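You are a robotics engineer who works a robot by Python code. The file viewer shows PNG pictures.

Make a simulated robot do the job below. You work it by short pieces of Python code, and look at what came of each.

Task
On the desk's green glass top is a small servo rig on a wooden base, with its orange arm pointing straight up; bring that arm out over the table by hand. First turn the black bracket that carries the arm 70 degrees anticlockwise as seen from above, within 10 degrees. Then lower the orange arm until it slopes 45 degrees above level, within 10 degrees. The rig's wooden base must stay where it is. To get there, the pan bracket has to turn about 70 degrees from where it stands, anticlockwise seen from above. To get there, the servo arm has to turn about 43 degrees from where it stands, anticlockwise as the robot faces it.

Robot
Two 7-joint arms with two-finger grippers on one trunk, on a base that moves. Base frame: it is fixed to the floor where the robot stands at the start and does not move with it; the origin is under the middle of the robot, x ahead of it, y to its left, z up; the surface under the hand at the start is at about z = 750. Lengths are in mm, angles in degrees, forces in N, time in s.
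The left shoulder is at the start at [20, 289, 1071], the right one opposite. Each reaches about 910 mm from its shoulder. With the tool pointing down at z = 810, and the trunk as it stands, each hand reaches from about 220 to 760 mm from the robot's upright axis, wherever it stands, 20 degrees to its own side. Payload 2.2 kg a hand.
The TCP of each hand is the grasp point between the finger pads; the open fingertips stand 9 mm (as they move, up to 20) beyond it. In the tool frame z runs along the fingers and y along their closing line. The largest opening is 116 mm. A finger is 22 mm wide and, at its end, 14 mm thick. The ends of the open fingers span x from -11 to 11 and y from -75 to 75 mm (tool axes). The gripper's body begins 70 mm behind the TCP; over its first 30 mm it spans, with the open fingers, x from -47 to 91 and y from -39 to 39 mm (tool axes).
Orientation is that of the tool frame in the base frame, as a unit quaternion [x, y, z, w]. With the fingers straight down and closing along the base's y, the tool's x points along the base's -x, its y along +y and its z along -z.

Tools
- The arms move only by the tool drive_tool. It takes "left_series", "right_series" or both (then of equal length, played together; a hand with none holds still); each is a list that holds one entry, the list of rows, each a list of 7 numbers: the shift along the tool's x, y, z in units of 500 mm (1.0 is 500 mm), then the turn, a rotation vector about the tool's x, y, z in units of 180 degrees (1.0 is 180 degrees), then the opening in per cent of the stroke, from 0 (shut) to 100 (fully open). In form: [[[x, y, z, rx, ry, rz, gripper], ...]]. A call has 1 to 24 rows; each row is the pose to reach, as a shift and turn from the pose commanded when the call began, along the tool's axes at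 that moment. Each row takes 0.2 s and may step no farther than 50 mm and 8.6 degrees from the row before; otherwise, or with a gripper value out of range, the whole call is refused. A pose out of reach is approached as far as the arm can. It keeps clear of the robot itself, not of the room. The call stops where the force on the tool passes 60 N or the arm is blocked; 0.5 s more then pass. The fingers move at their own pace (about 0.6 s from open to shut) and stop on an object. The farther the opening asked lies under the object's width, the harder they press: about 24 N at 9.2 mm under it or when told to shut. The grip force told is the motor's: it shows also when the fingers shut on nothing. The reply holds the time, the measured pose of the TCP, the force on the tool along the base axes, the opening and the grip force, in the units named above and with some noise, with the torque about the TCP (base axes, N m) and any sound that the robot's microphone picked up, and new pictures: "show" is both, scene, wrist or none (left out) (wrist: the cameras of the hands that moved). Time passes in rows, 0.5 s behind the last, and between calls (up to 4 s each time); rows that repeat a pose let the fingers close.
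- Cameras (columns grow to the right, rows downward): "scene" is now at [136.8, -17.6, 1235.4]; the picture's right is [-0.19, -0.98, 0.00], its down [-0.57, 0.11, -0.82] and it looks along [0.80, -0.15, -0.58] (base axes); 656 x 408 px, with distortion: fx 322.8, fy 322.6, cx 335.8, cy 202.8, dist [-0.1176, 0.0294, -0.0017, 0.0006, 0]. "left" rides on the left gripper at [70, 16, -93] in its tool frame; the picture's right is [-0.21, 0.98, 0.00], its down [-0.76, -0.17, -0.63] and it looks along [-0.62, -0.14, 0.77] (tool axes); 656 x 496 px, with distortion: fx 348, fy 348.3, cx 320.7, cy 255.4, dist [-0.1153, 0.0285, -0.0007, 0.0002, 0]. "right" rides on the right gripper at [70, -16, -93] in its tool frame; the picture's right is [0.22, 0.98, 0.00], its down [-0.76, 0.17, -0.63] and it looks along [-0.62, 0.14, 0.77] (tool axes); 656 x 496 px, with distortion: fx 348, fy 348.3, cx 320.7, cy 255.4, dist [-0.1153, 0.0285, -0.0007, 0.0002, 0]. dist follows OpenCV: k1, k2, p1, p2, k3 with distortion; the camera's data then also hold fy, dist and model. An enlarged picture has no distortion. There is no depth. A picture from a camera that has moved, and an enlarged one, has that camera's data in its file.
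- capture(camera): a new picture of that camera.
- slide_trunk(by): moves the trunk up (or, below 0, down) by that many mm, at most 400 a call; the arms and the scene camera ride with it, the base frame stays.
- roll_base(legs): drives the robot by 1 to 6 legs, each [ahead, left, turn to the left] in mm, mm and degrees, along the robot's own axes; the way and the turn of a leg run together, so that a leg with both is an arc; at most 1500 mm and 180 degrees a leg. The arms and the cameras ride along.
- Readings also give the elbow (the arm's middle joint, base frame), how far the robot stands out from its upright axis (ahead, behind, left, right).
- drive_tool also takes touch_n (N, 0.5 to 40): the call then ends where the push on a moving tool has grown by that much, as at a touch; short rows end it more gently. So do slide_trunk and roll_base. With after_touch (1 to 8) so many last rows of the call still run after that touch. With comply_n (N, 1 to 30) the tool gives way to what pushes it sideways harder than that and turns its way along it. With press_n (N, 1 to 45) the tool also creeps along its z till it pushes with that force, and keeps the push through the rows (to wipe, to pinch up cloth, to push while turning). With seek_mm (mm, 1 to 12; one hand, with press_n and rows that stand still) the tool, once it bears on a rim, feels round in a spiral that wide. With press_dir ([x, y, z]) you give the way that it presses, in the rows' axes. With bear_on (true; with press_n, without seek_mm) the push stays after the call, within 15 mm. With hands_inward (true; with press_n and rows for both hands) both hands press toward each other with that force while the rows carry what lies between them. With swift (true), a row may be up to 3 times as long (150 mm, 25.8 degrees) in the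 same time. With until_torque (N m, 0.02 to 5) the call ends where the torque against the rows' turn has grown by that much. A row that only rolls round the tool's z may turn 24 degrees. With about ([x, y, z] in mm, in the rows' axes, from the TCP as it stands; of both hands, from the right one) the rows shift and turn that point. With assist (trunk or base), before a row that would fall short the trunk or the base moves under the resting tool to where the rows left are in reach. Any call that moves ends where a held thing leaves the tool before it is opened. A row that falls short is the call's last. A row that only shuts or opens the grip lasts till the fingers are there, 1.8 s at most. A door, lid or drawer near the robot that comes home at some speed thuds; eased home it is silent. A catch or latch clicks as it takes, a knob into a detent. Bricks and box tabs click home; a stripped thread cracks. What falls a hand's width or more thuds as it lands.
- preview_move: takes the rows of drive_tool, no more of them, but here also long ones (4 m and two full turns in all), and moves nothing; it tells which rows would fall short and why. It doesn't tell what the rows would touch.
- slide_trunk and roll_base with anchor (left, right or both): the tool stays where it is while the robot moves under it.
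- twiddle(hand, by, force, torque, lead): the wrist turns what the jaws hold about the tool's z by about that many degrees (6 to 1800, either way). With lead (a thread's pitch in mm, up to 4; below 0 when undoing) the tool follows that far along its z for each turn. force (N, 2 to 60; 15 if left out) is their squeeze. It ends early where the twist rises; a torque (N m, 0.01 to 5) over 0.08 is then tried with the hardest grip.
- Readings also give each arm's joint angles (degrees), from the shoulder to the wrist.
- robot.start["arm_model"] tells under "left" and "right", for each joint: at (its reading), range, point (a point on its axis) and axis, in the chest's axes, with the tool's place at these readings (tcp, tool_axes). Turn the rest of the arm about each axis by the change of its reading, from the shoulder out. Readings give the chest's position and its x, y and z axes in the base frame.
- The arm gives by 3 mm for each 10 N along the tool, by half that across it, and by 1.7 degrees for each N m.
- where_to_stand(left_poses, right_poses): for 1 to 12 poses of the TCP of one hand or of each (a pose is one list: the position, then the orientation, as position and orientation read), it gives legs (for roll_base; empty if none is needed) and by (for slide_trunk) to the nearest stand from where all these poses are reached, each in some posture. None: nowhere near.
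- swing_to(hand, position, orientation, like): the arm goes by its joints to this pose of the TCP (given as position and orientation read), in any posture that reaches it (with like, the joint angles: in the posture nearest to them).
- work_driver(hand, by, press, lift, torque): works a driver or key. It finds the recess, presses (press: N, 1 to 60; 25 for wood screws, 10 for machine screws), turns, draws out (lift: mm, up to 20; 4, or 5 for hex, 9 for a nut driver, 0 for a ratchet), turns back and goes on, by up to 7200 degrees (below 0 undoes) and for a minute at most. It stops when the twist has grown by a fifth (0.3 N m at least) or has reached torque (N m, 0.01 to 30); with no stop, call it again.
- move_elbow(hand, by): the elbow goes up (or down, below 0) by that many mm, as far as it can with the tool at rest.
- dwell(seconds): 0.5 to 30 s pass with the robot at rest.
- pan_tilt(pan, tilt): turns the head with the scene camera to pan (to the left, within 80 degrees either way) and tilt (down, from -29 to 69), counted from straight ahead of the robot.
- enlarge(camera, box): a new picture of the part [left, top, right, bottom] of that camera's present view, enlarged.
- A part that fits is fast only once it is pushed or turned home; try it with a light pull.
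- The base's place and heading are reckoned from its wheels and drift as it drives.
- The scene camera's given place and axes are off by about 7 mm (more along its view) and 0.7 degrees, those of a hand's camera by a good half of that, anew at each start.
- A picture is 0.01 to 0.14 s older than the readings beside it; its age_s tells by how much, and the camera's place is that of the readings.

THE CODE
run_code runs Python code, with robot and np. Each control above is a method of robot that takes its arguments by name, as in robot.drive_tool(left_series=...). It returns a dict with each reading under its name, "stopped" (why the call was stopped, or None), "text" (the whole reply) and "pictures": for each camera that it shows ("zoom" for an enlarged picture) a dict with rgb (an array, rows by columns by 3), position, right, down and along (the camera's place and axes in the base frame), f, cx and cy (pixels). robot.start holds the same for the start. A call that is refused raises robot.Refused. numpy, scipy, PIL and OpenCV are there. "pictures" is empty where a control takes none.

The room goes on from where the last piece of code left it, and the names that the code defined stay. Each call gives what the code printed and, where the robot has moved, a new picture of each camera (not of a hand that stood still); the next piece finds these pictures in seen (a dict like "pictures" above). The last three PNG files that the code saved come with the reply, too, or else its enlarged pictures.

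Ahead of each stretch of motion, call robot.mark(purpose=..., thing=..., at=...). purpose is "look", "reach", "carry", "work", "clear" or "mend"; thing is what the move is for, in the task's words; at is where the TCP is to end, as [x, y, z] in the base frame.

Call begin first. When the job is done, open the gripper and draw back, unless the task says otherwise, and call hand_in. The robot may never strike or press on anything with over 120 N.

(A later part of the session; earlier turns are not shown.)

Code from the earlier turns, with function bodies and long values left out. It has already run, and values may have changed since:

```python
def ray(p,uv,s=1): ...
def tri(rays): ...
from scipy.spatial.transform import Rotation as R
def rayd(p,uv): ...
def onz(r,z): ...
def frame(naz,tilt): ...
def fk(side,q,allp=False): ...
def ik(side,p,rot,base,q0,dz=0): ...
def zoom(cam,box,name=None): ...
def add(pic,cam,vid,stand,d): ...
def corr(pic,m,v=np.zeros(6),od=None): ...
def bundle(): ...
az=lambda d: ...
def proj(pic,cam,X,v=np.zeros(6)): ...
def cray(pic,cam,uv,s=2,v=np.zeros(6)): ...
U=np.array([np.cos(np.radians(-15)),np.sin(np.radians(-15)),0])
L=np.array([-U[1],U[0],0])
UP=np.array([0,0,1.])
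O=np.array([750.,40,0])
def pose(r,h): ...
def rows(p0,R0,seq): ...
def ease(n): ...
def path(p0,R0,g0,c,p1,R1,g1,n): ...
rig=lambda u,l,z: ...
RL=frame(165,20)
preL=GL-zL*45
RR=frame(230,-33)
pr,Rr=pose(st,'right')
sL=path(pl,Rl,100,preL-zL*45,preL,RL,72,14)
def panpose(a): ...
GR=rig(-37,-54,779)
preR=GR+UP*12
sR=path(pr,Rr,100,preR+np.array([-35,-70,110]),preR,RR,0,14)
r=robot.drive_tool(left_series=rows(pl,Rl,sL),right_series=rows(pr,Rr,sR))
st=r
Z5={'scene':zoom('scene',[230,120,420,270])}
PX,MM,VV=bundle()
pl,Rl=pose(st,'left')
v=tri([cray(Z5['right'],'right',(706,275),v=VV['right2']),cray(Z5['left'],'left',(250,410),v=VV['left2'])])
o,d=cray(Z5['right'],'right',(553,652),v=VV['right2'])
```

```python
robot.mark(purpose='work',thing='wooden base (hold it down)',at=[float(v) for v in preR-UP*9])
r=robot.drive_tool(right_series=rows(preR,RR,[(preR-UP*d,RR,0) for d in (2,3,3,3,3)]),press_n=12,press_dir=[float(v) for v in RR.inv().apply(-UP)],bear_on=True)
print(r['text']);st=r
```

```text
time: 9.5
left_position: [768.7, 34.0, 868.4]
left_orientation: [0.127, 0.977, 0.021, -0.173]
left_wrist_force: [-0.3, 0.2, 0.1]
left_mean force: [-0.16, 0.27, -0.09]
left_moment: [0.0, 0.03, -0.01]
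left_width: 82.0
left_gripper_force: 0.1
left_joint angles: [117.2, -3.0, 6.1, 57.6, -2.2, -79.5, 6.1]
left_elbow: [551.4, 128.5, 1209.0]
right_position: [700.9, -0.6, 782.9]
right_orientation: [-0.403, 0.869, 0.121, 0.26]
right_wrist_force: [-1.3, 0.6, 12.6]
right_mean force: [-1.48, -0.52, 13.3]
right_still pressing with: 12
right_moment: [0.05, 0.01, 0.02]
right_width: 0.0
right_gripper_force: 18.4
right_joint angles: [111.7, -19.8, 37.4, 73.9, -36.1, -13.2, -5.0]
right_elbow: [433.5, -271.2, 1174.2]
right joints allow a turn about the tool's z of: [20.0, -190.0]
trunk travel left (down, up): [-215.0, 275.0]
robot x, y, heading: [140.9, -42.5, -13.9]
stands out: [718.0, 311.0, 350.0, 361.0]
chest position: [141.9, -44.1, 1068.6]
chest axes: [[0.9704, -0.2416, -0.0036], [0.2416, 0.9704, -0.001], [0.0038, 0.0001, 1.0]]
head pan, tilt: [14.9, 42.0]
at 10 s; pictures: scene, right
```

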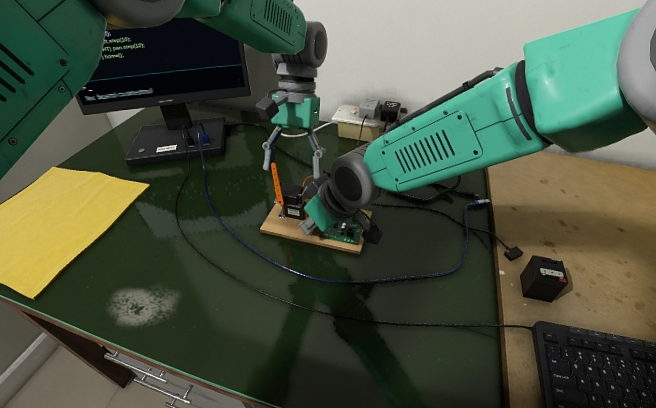

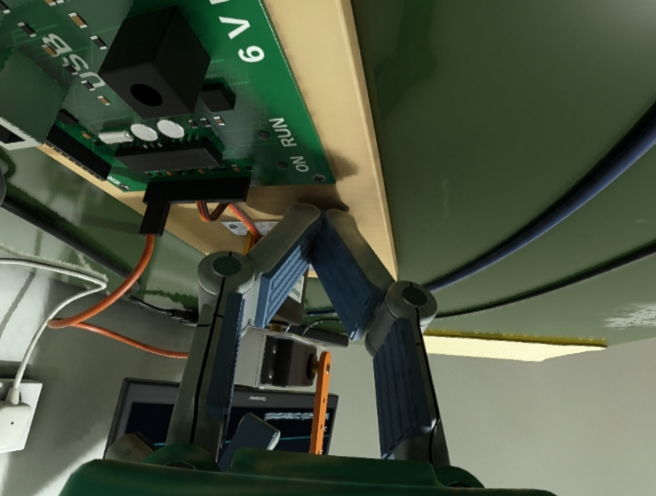

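```python
GL=rig(4,-0.7,828.5)
robot.mark(purpose='reach',thing='black pan bracket',at=[float(v) for v in GL])
seq=[(preL+(GL-preL)*s,RL,72-8*s) for s in ease(5)]+[(GL,RL,43)]
r=robot.drive_tool(left_series=rows(preL,RL,seq))
print(r['text']);st=r
Z6={'scene':zoom('scene',[250,150,380,260]),'left':zoom('left',[170,20,500,330])}
```

```text
time: 11.6
left_position: [752.3, 38.9, 829.1]
left_orientation: [0.128, 0.977, 0.02, -0.172]
left_wrist_force: [1.5, 2.0, -0.2]
left_moment: [0.02, -0.08, -0.01]
left_width: 54.2
left_gripper_force: 14.2
left_joint angles: [116.9, -2.9, 6.0, 64.2, -2.3, -72.2, 6.2]
left_elbow: [549.3, 128.1, 1205.4]
right_position: [700.9, -0.5, 782.9]
right_orientation: [-0.403, 0.869, 0.12, 0.259]
right_wrist_force: [-1.8, -2.6, 11.6]
right_still pressing with: 12
right_moment: [-0.03, 0.02, -0.07]
right_width: 0.0
right_gripper_force: 17.6
right_joint angles: [111.8, -19.9, 37.4, 73.9, -36.1, -13.4, -5.0]
right_elbow: [433.5, -271.2, 1174.2]
left joints allow a turn about the tool's z of: [200.0, -170.0]
trunk travel left (down, up): [-215.0, 275.0]
robot x, y, heading: [141.0, -42.5, -13.9]
stands out: [700.0, 311.0, 350.0, 361.0]
chest position: [142.2, -44.1, 1068.5]
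chest axes: [[0.9704, -0.2416, -0.0039], [0.2416, 0.9704, -0.0012], [0.0041, 0.0002, 1.0]]
head pan, tilt: [14.9, 42.0]
at 12 s; pictures: scene, left, z_scene.png, z_left.png
```

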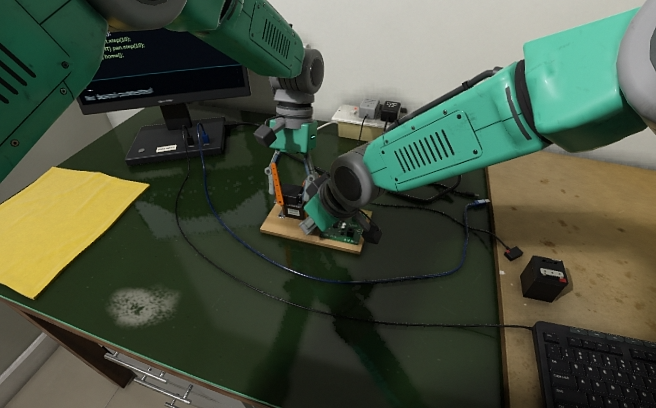

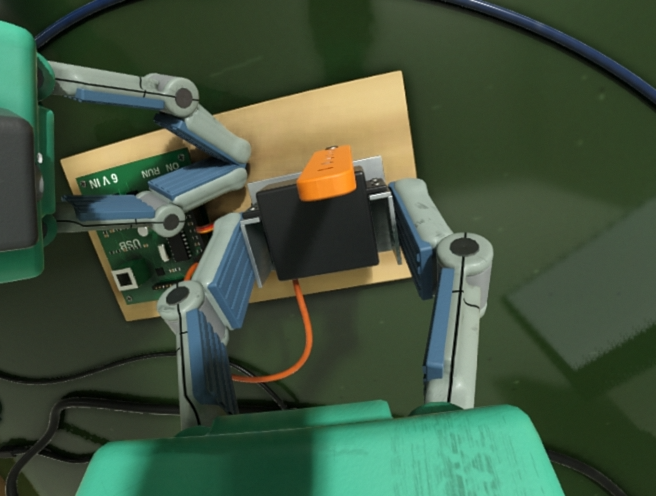

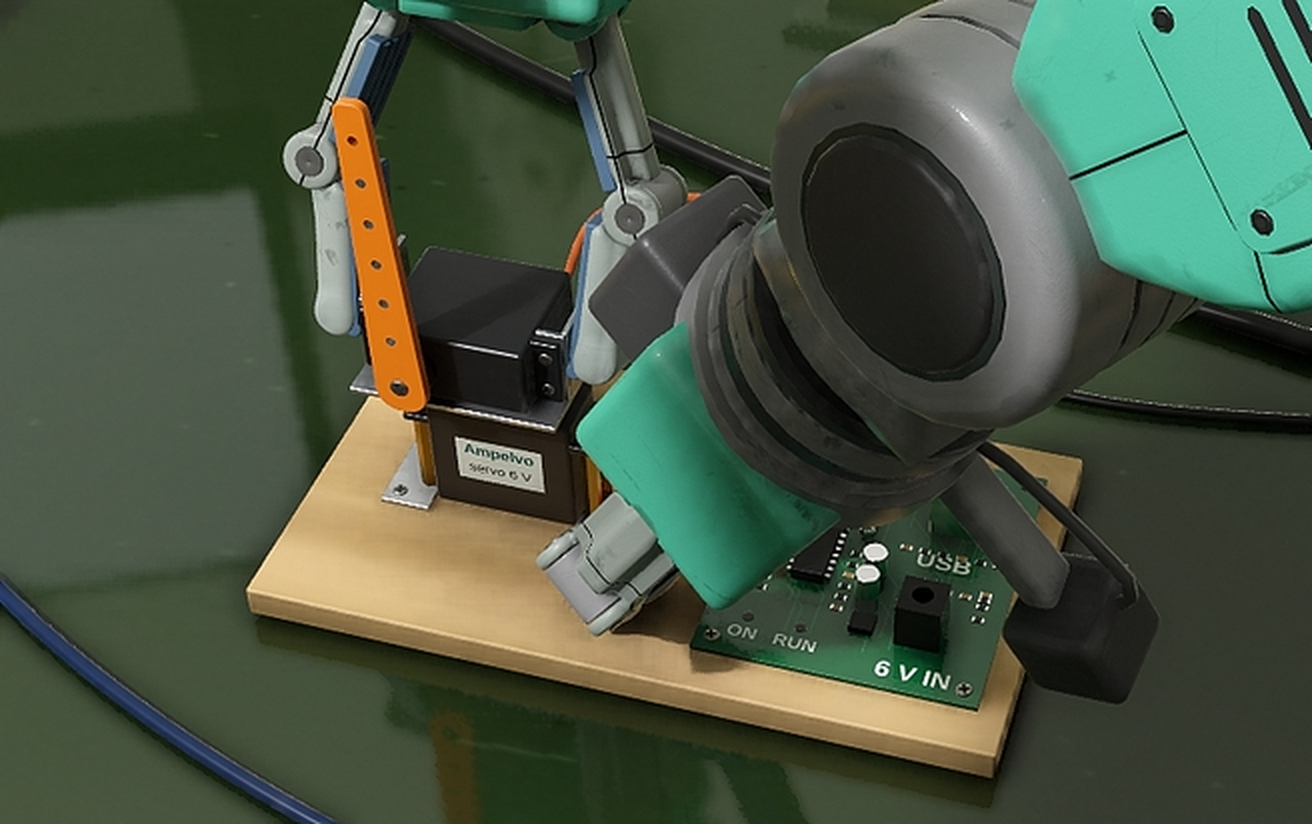

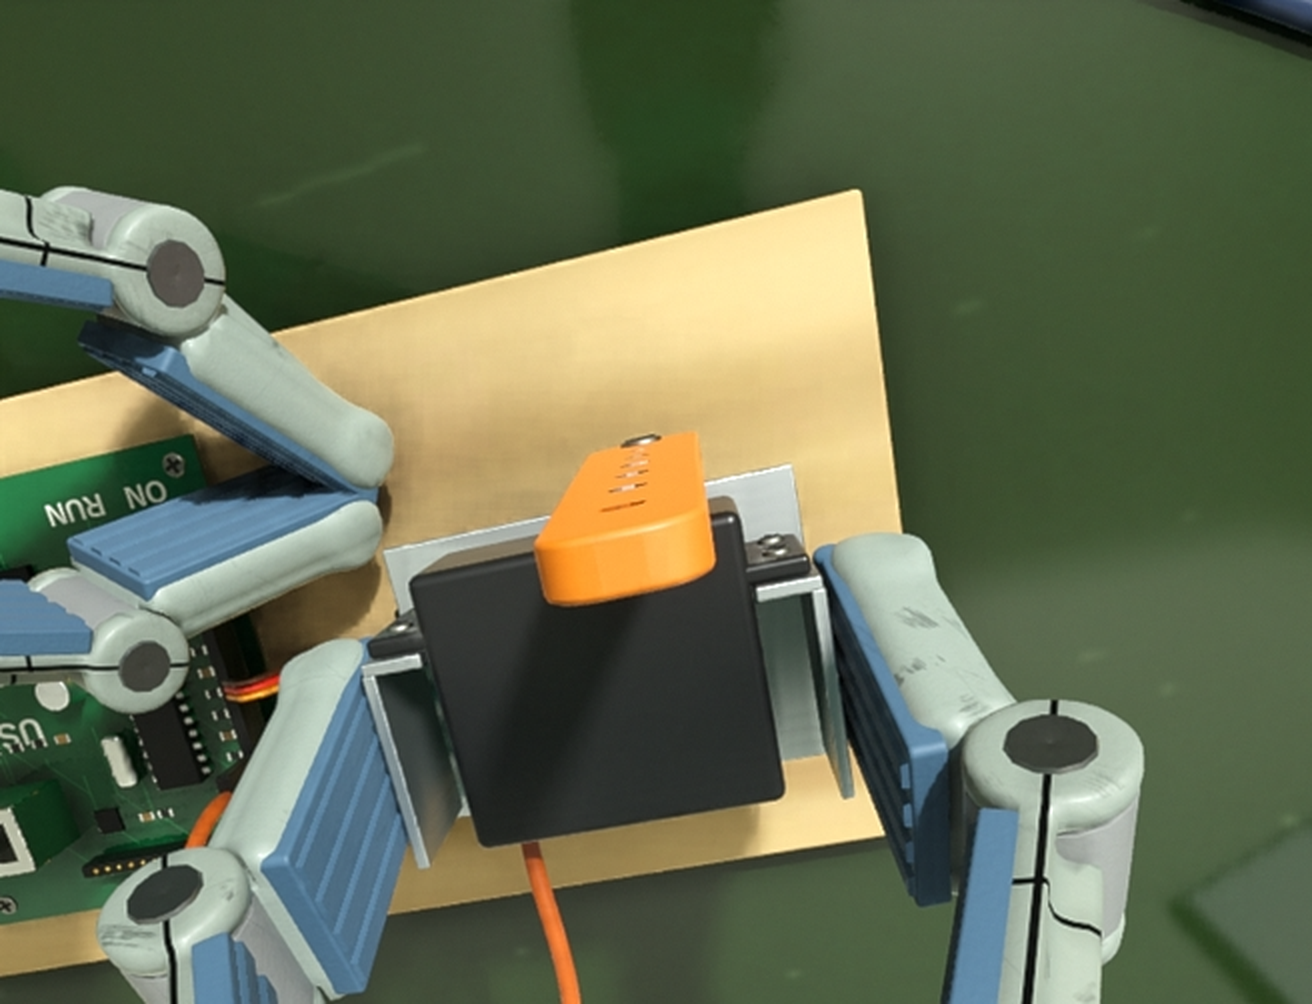

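```python
AX=GL+U*-6.7+L*3.0
robot.mark(purpose='work',thing='black pan bracket',at=[float(v) for v in panpose(70)[0]])
r=robot.drive_tool(left_series=rows(GL,RL,[(*panpose(a),43) for a in (2,6,11,17,23,29)]),until_torque=0.8)
print(r['text']);st=r
Z7={'scene':zoom('scene',[250,150,380,260]),'left':zoom('left',[170,20,500,330])}
```

```text
time: 13.2
left_position: [754.3, 41.8, 829.3]
left_orientation: [-0.119, 0.978, -0.021, -0.172]
left_wrist_force: [1.3, 3.7, 1.6]
left_moment: [0.07, 0.09, -0.03]
left_width: 54.2
left_gripper_force: 13.8
left_joint angles: [118.4, -0.7, 3.1, 67.5, 8.1, -68.2, 26.2]
left_elbow: [551.2, 142.2, 1217.7]
right_position: [700.9, -0.5, 782.9]
right_orientation: [-0.403, 0.869, 0.12, 0.259]
right_wrist_force: [-1.5, -1.8, 10.9]
right_still pressing with: 12
right_moment: [-0.03, 0.03, -0.01]
right_width: 0.0
right_gripper_force: 17.8
right_joint angles: [111.8, -19.8, 37.4, 74.0, -36.1, -13.4, -5.0]
right_elbow: [433.5, -271.2, 1174.2]
left joints allow a turn about the tool's z of: [230.0, -160.0]
trunk travel left (down, up): [-215.0, 275.0]
robot x, y, heading: [141.0, -42.5, -13.9]
stands out: [689.0, 311.0, 349.0, 360.0]
chest position: [142.4, -44.5, 1069.8]
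chest axes: [[0.9703, -0.2417, -0.0037], [0.2417, 0.9703, -0.0018], [0.004, 0.0008, 1.0]]
head pan, tilt: [14.9, 42.0]
at 13 s; pictures: scene, left, z_scene.png, z_left.png
```

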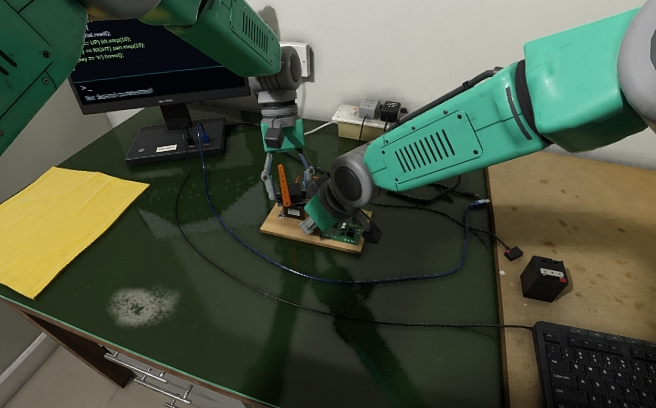

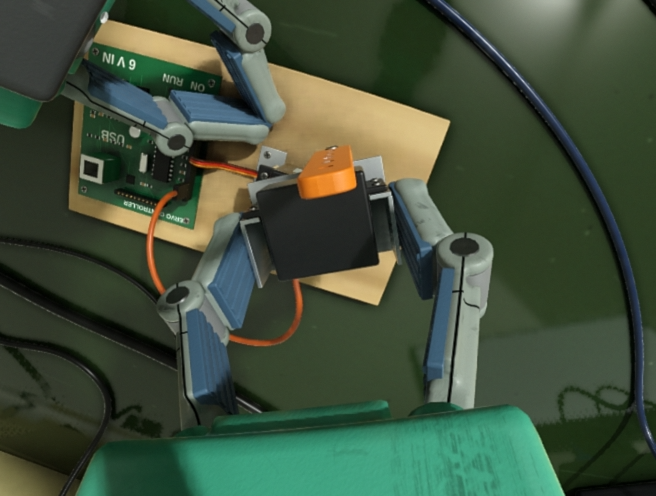

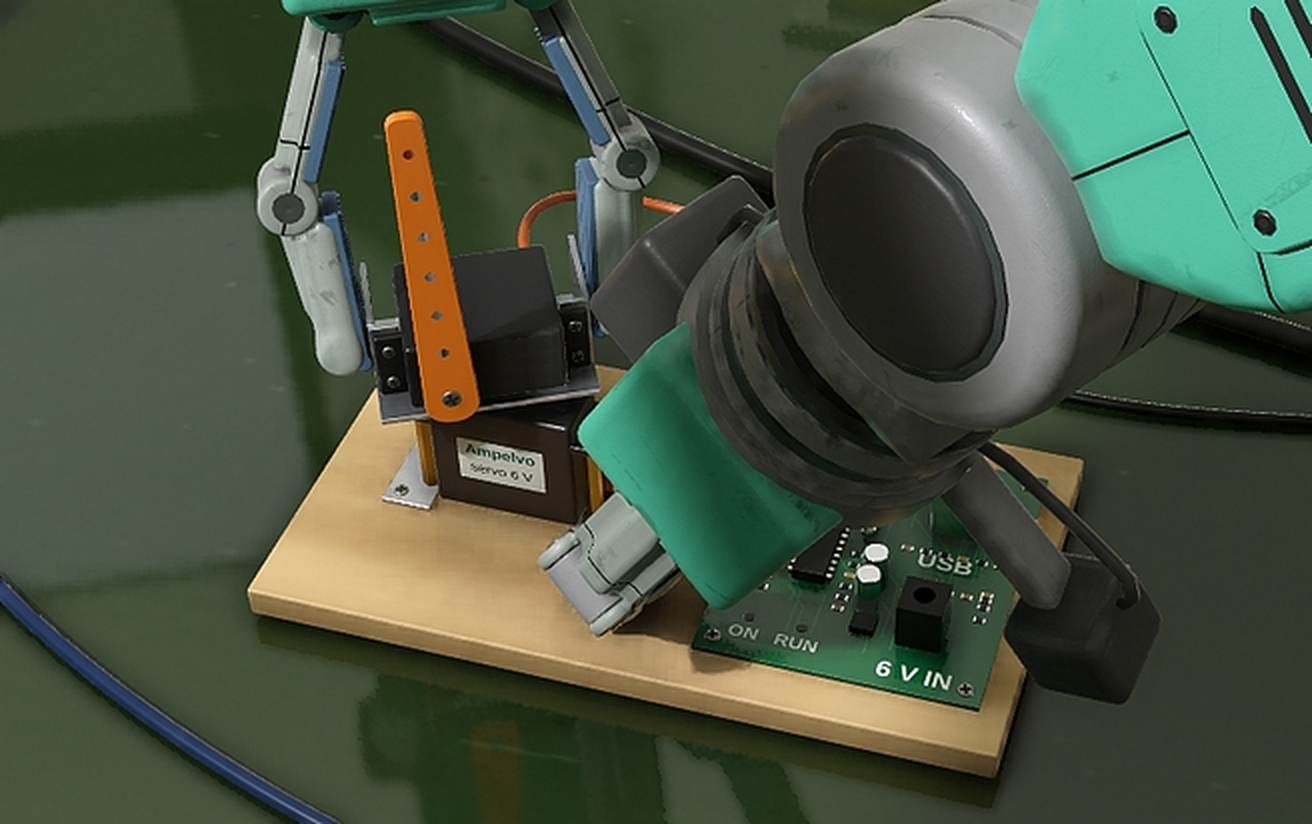

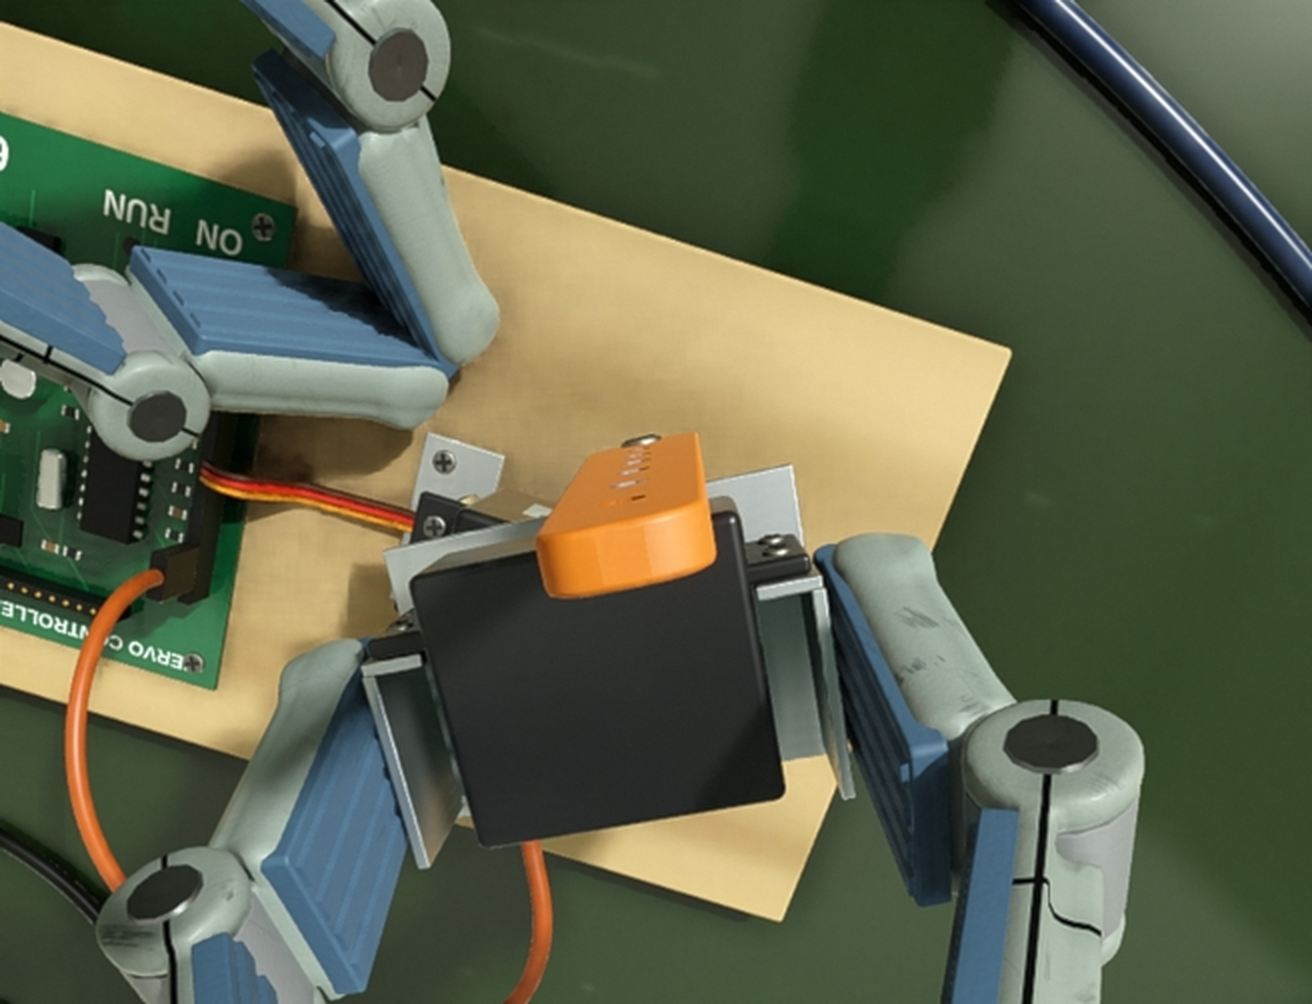

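```python
p0,R0=panpose(29)
off=np.array([0.2,0.6,0.3])
seq=[(panpose(a)[0]+off*(a-29)/41.4,panpose(a)[1],43) for a in (33,39,46,53,60,66,70.4)]
r=robot.drive_tool(left_series=rows(p0,R0,seq),until_torque=0.8)
cL=seq[-1][:2]
print(r['text']);st=r
Z8={'scene':zoom('scene',[250,150,380,260]),'left':zoom('left',[170,20,500,330])}
```

```text
time: 14.9
left_position: [753.0, 46.4, 829.0]
left_orientation: [-0.458, 0.872, -0.081, -0.153]
left_wrist_force: [1.8, -1.0, 0.0]
left_moment: [0.08, -0.03, 0.0]
left_width: 54.2
left_gripper_force: 13.5
left_joint angles: [124.1, 0.9, -1.0, 80.1, 23.5, -53.7, 52.5]
left_elbow: [540.4, 161.0, 1249.3]
right_position: [700.9, -0.5, 782.9]
right_orientation: [-0.403, 0.869, 0.12, 0.259]
right_wrist_force: [-2.0, -2.1, 10.8]
right_still pressing with: 12
right_moment: [0.02, 0.03, 0.04]
right_width: 0.0
right_gripper_force: 18.2
right_joint angles: [111.8, -19.8, 37.4, 74.0, -36.1, -13.4, -5.0]
right_elbow: [433.5, -271.2, 1174.2]
left joints allow a turn about the tool's z of: [270.0, -140.0]
trunk travel left (down, up): [-215.0, 275.0]
robot x, y, heading: [141.0, -42.5, -13.9]
stands out: [654.0, 311.0, 361.0, 360.0]
chest position: [142.5, -44.8, 1069.7]
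chest axes: [[0.9703, -0.2417, -0.0039], [0.2417, 0.9703, -0.0015], [0.0042, 0.0005, 1.0]]
head pan, tilt: [14.9, 42.0]
at 15 s; pictures: scene, left, z_scene.png, z_left.png
```

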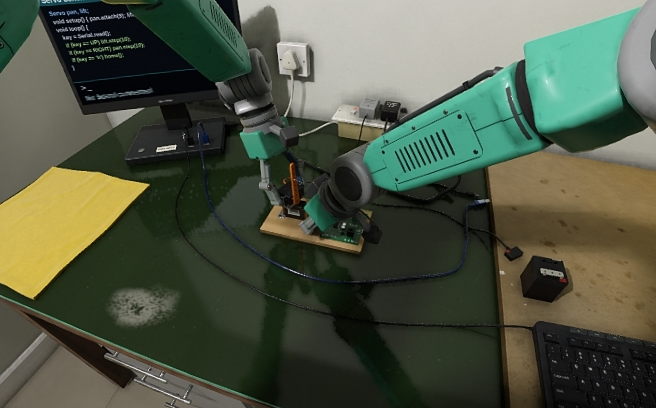

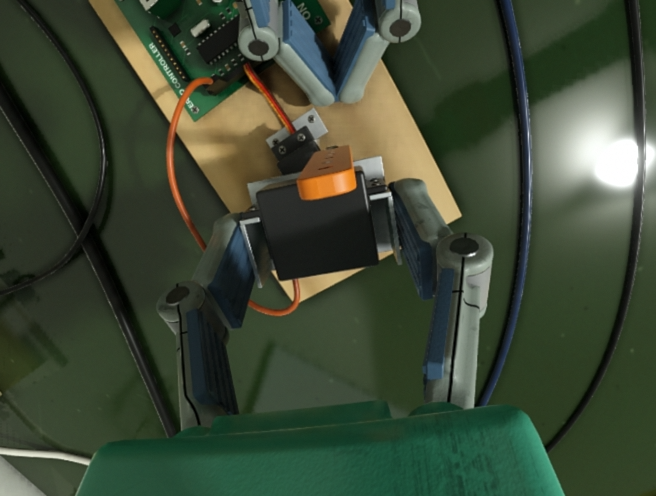

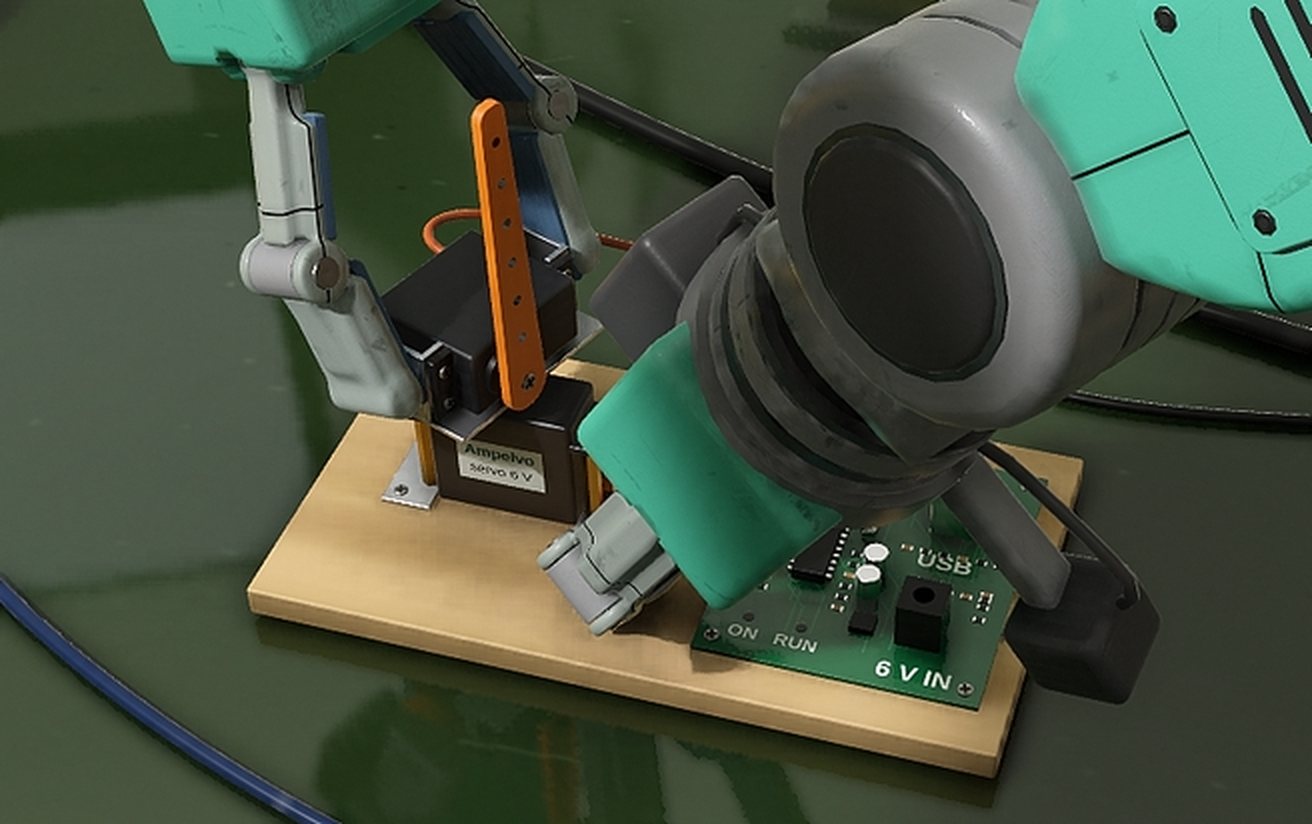

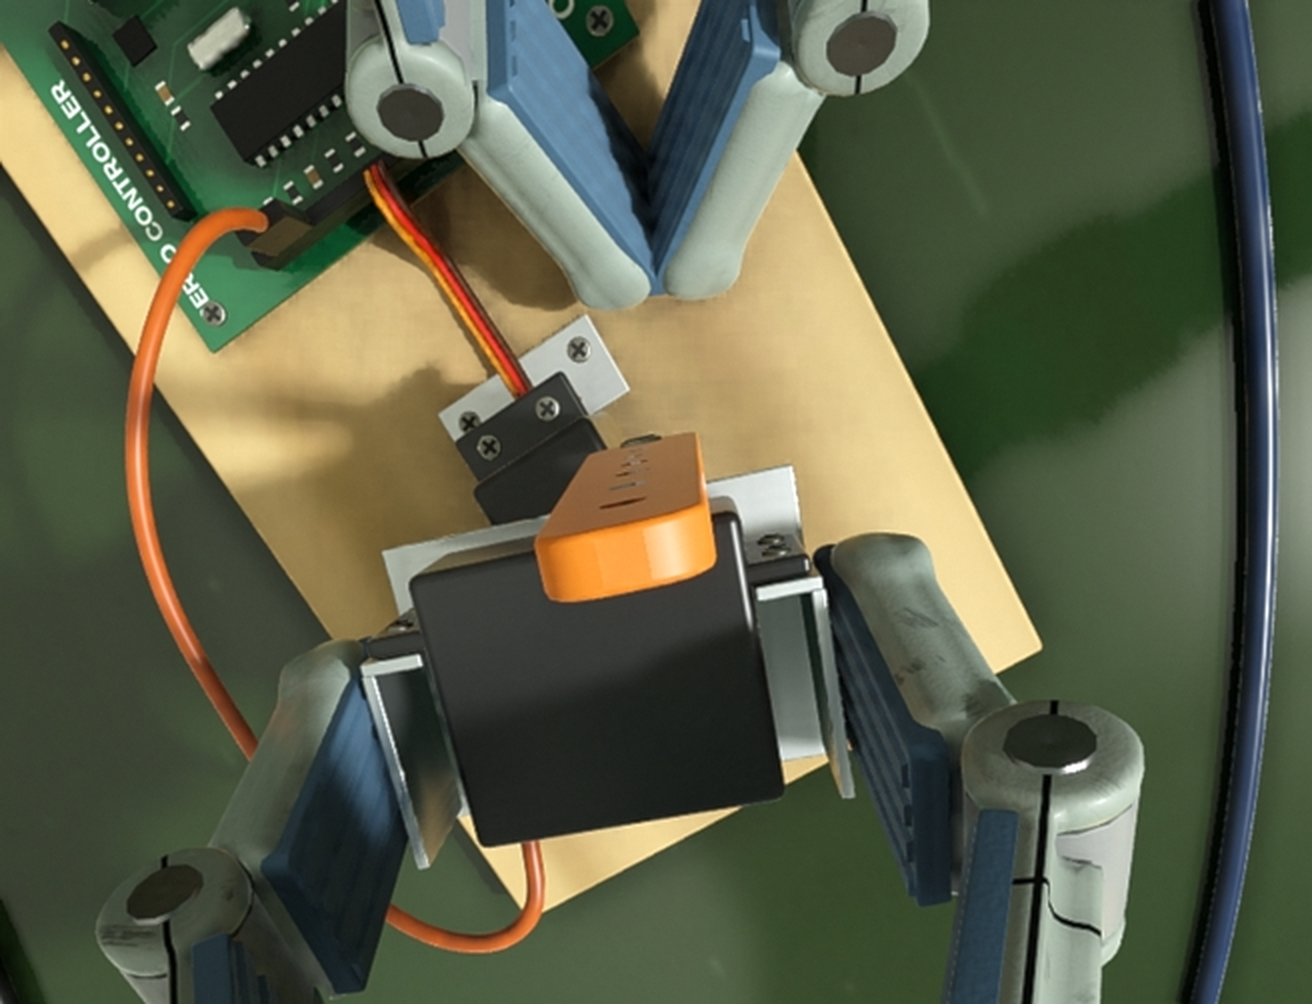

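```python
g=lambda uv,z: onz(cray(Z8['left'],'left',uv),z)
a1=az(g((792,466),808.5)-g((382,551),808.5));a0=az(g((1043,647),763)-g((797,157),763))
print('pan',a1-a0,a1,a0)
n2=np.array([np.cos(np.radians(235.3)),np.sin(np.radians(235.3)),0]);l2=np.cross(n2,UP)
print(az(l2))
PIV=cL[0]+n2*31.8+l2*9.9+UP*-11
def tiltpose(a):
    Q=R.from_rotvec(np.cross(UP,l2)*np.radians(a));Rr=Q*cL[1]
    return PIV+Q.apply(UP*72)-Rr.apply([0,0,14]),Rr
pp,Rp=tiltpose(2)
seq=[(cL[0],cL[1],62)]+[(p,Rr,gg) for (p,Rr,_),gg in zip(path(*cL,0,cL[0]+UP*40,pp,Rp,0,7),(62,62,62,54,44,34,28))]
t=robot.preview_move(left_series=rows(*cL,seq+[(*tiltpose(a),5) for a in (15,30,45)]))['text'];print(t)
if abs(a1-a0-70)<4 and 'every row is in reach' in t:
    robot.mark(purpose='reach',thing='orange arm',at=[float(v) for v in pp])
    r=robot.drive_tool(left_series=rows(*cL,seq));print(r['text']);st=r
    Z9={'scene':zoom('scene',[240,125,380,245]),'left':zoom('left',[220,80,440,300])}
    print(pp)
```

```text
pan 69.9120043865226 145.45277482841647 75.54077044189387
145.3
every row is in reach
time: 18.1
left_position: [726.6, 31.9, 903.3]
left_orientation: [-0.452, 0.875, -0.093, -0.146]
left_wrist_force: [0.7, 0.4, 0.2]
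left_moment: [0.01, 0.0, 0.01]
left_width: 31.0
left_gripper_force: 0.1
left_joint angles: [135.0, -0.6, 0.1, 87.5, 24.0, -55.3, 54.2]
left_elbow: [496.6, 161.2, 1306.0]
right_position: [700.9, -0.5, 782.9]
right_orientation: [-0.403, 0.869, 0.12, 0.26]
right_wrist_force: [-1.1, -0.8, 12.9]
right_still pressing with: 12
right_moment: [-0.03, 0.03, 0.02]
right_width: 0.0
right_gripper_force: 18.3
right_joint angles: [111.6, -19.8, 37.4, 73.8, -36.1, -13.4, -5.0]
right_elbow: [435.1, -271.2, 1172.3]
left joints allow a turn about the tool's z of: [280.0, -120.0]
trunk travel left (down, up): [-215.0, 275.0]
robot x, y, heading: [141.0, -42.5, -13.9]
stands out: [626.0, 312.0, 348.0, 361.0]
chest position: [140.9, -43.5, 1070.7]
chest axes: [[0.9704, -0.2417, -0.0032], [0.2417, 0.9704, -0.001], [0.0033, 0.0002, 1.0]]
head pan, tilt: [14.9, 42.0]
[728.49460915  32.45685286 902.90353048]
at 18 s; pictures: scene, left, z_scene.png, z_left.png
```

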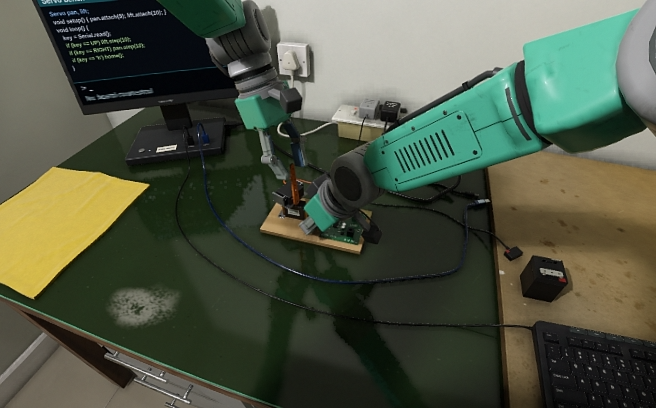

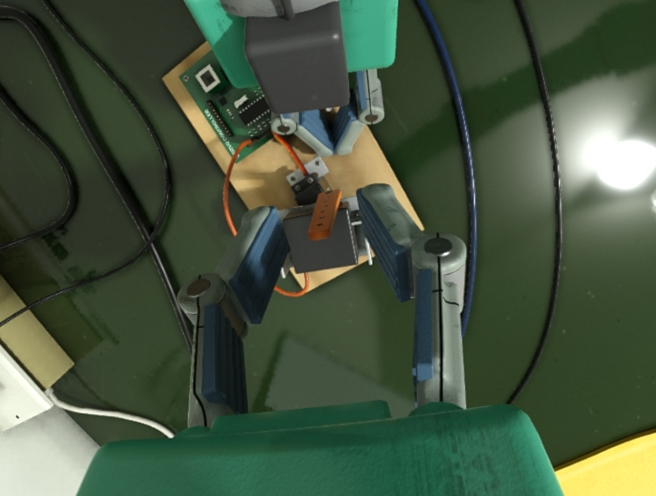

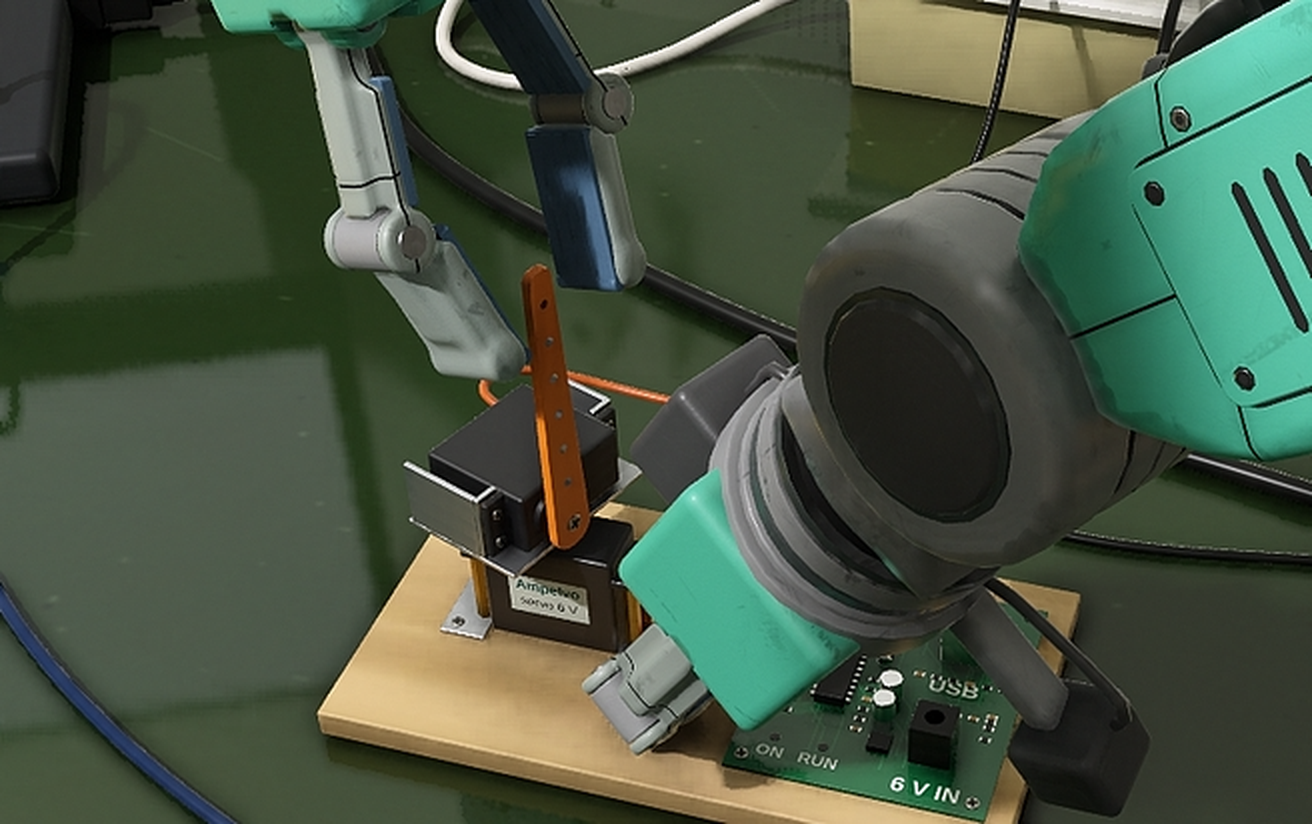

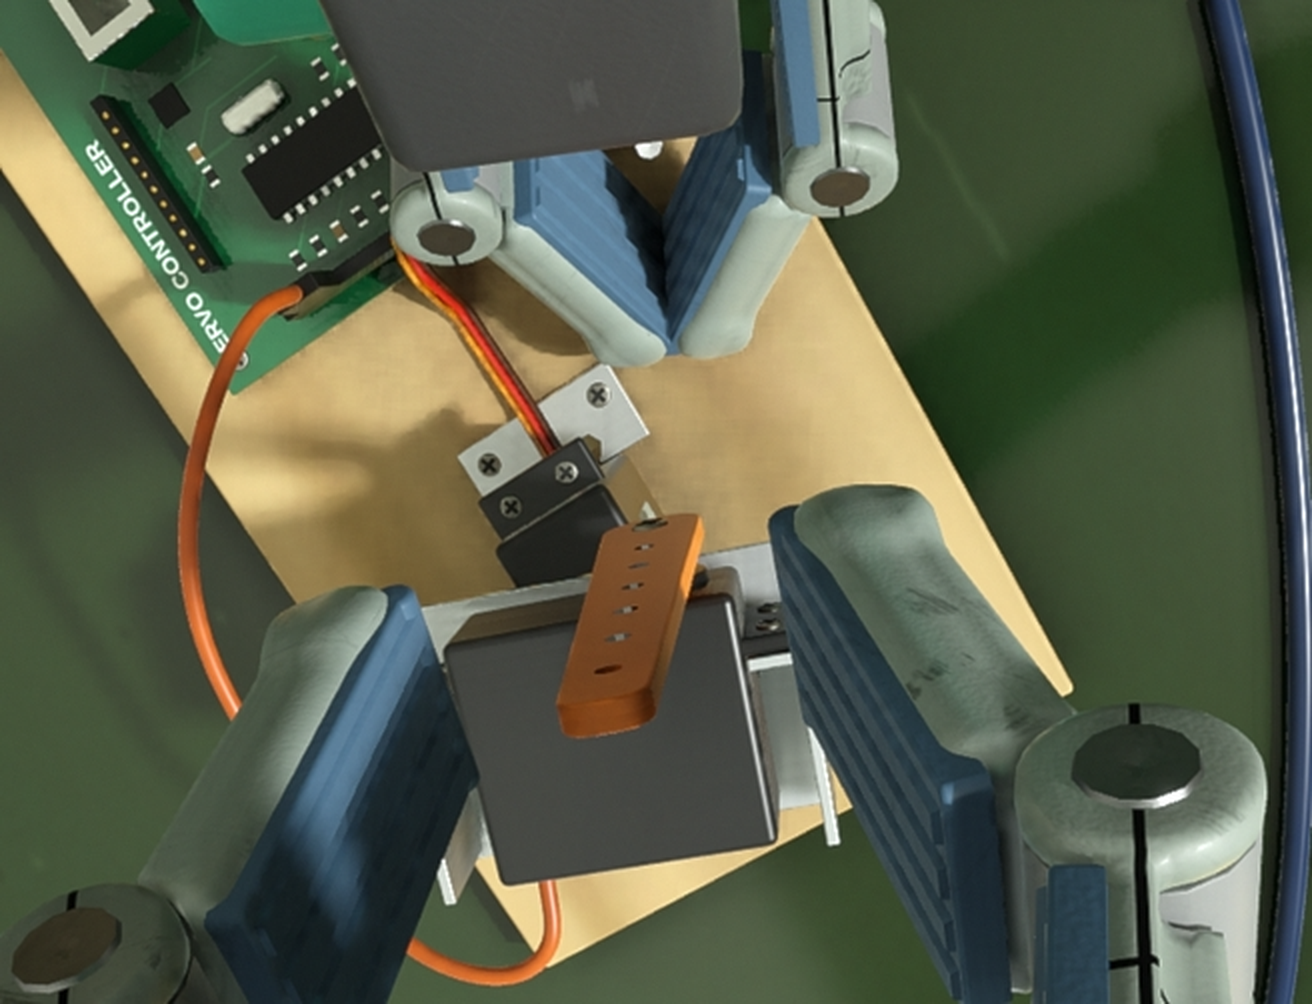

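```python
robot.mark(purpose='work',thing='orange arm',at=[float(v) for v in tiltpose(45)[0]])
r=robot.drive_tool(left_series=rows(pp,Rp,[(pp,Rp,5)]))
print(r['left_width'],r['left_gripper_force'],r['left_wrist_force'],r['stopped'])
if 7<r['left_width']<14 and r['left_gripper_force']>5 and not r['stopped']:
    seq=[(*tiltpose(2+43.3*s),5) for s in ease(10)]
    r=robot.drive_tool(left_series=rows(pp,Rp,seq),until_torque=0.8);cL2=seq[-1][:2]
print(r['text']);st=r
Z10={'scene':zoom('scene',[215,140,375,265]),'left':zoom('left',[200,80,440,320])}
```

```text
8.4 12.2 [0.5, -1.0, 1.1] None
time: 21.4
left_position: [678.9, 66.4, 878.4]
left_orientation: [-0.36, 0.836, -0.412, 0.035]
left_wrist_force: [-2.1, 1.3, 2.2]
left_moment: [-0.02, 0.02, -0.04]
left_width: 8.4
left_gripper_force: 11.6
left_joint angles: [135.4, 47.1, 21.9, 124.9, 18.6, 6.2, 15.2]
left_elbow: [482.6, 433.4, 1233.6]
right_position: [700.9, -0.5, 782.9]
right_orientation: [-0.404, 0.869, 0.12, 0.259]
right_wrist_force: [0.1, -0.5, 10.8]
right_still pressing with: 12
right_moment: [0.01, 0.02, 0.0]
right_width: 0.0
right_gripper_force: 18.4
right_joint angles: [111.5, -19.5, 37.5, 73.9, -36.2, -13.4, -5.3]
right_elbow: [436.0, -271.1, 1170.3]
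left joints allow a turn about the tool's z of: [310.0, -220.0]
trunk travel left (down, up): [-215.0, 275.0]
robot x, y, heading: [140.9, -42.5, -13.9]
stands out: [562.0, 313.0, 635.0, 359.0]
chest position: [141.3, -41.7, 1069.1]
chest axes: [[0.9704, -0.2416, -0.0024], [0.2416, 0.9704, -0.0028], [0.003, 0.0021, 1.0]]
head pan, tilt: [14.9, 42.0]
at 21 s; pictures: scene, left, z_scene.png, z_left.png
```

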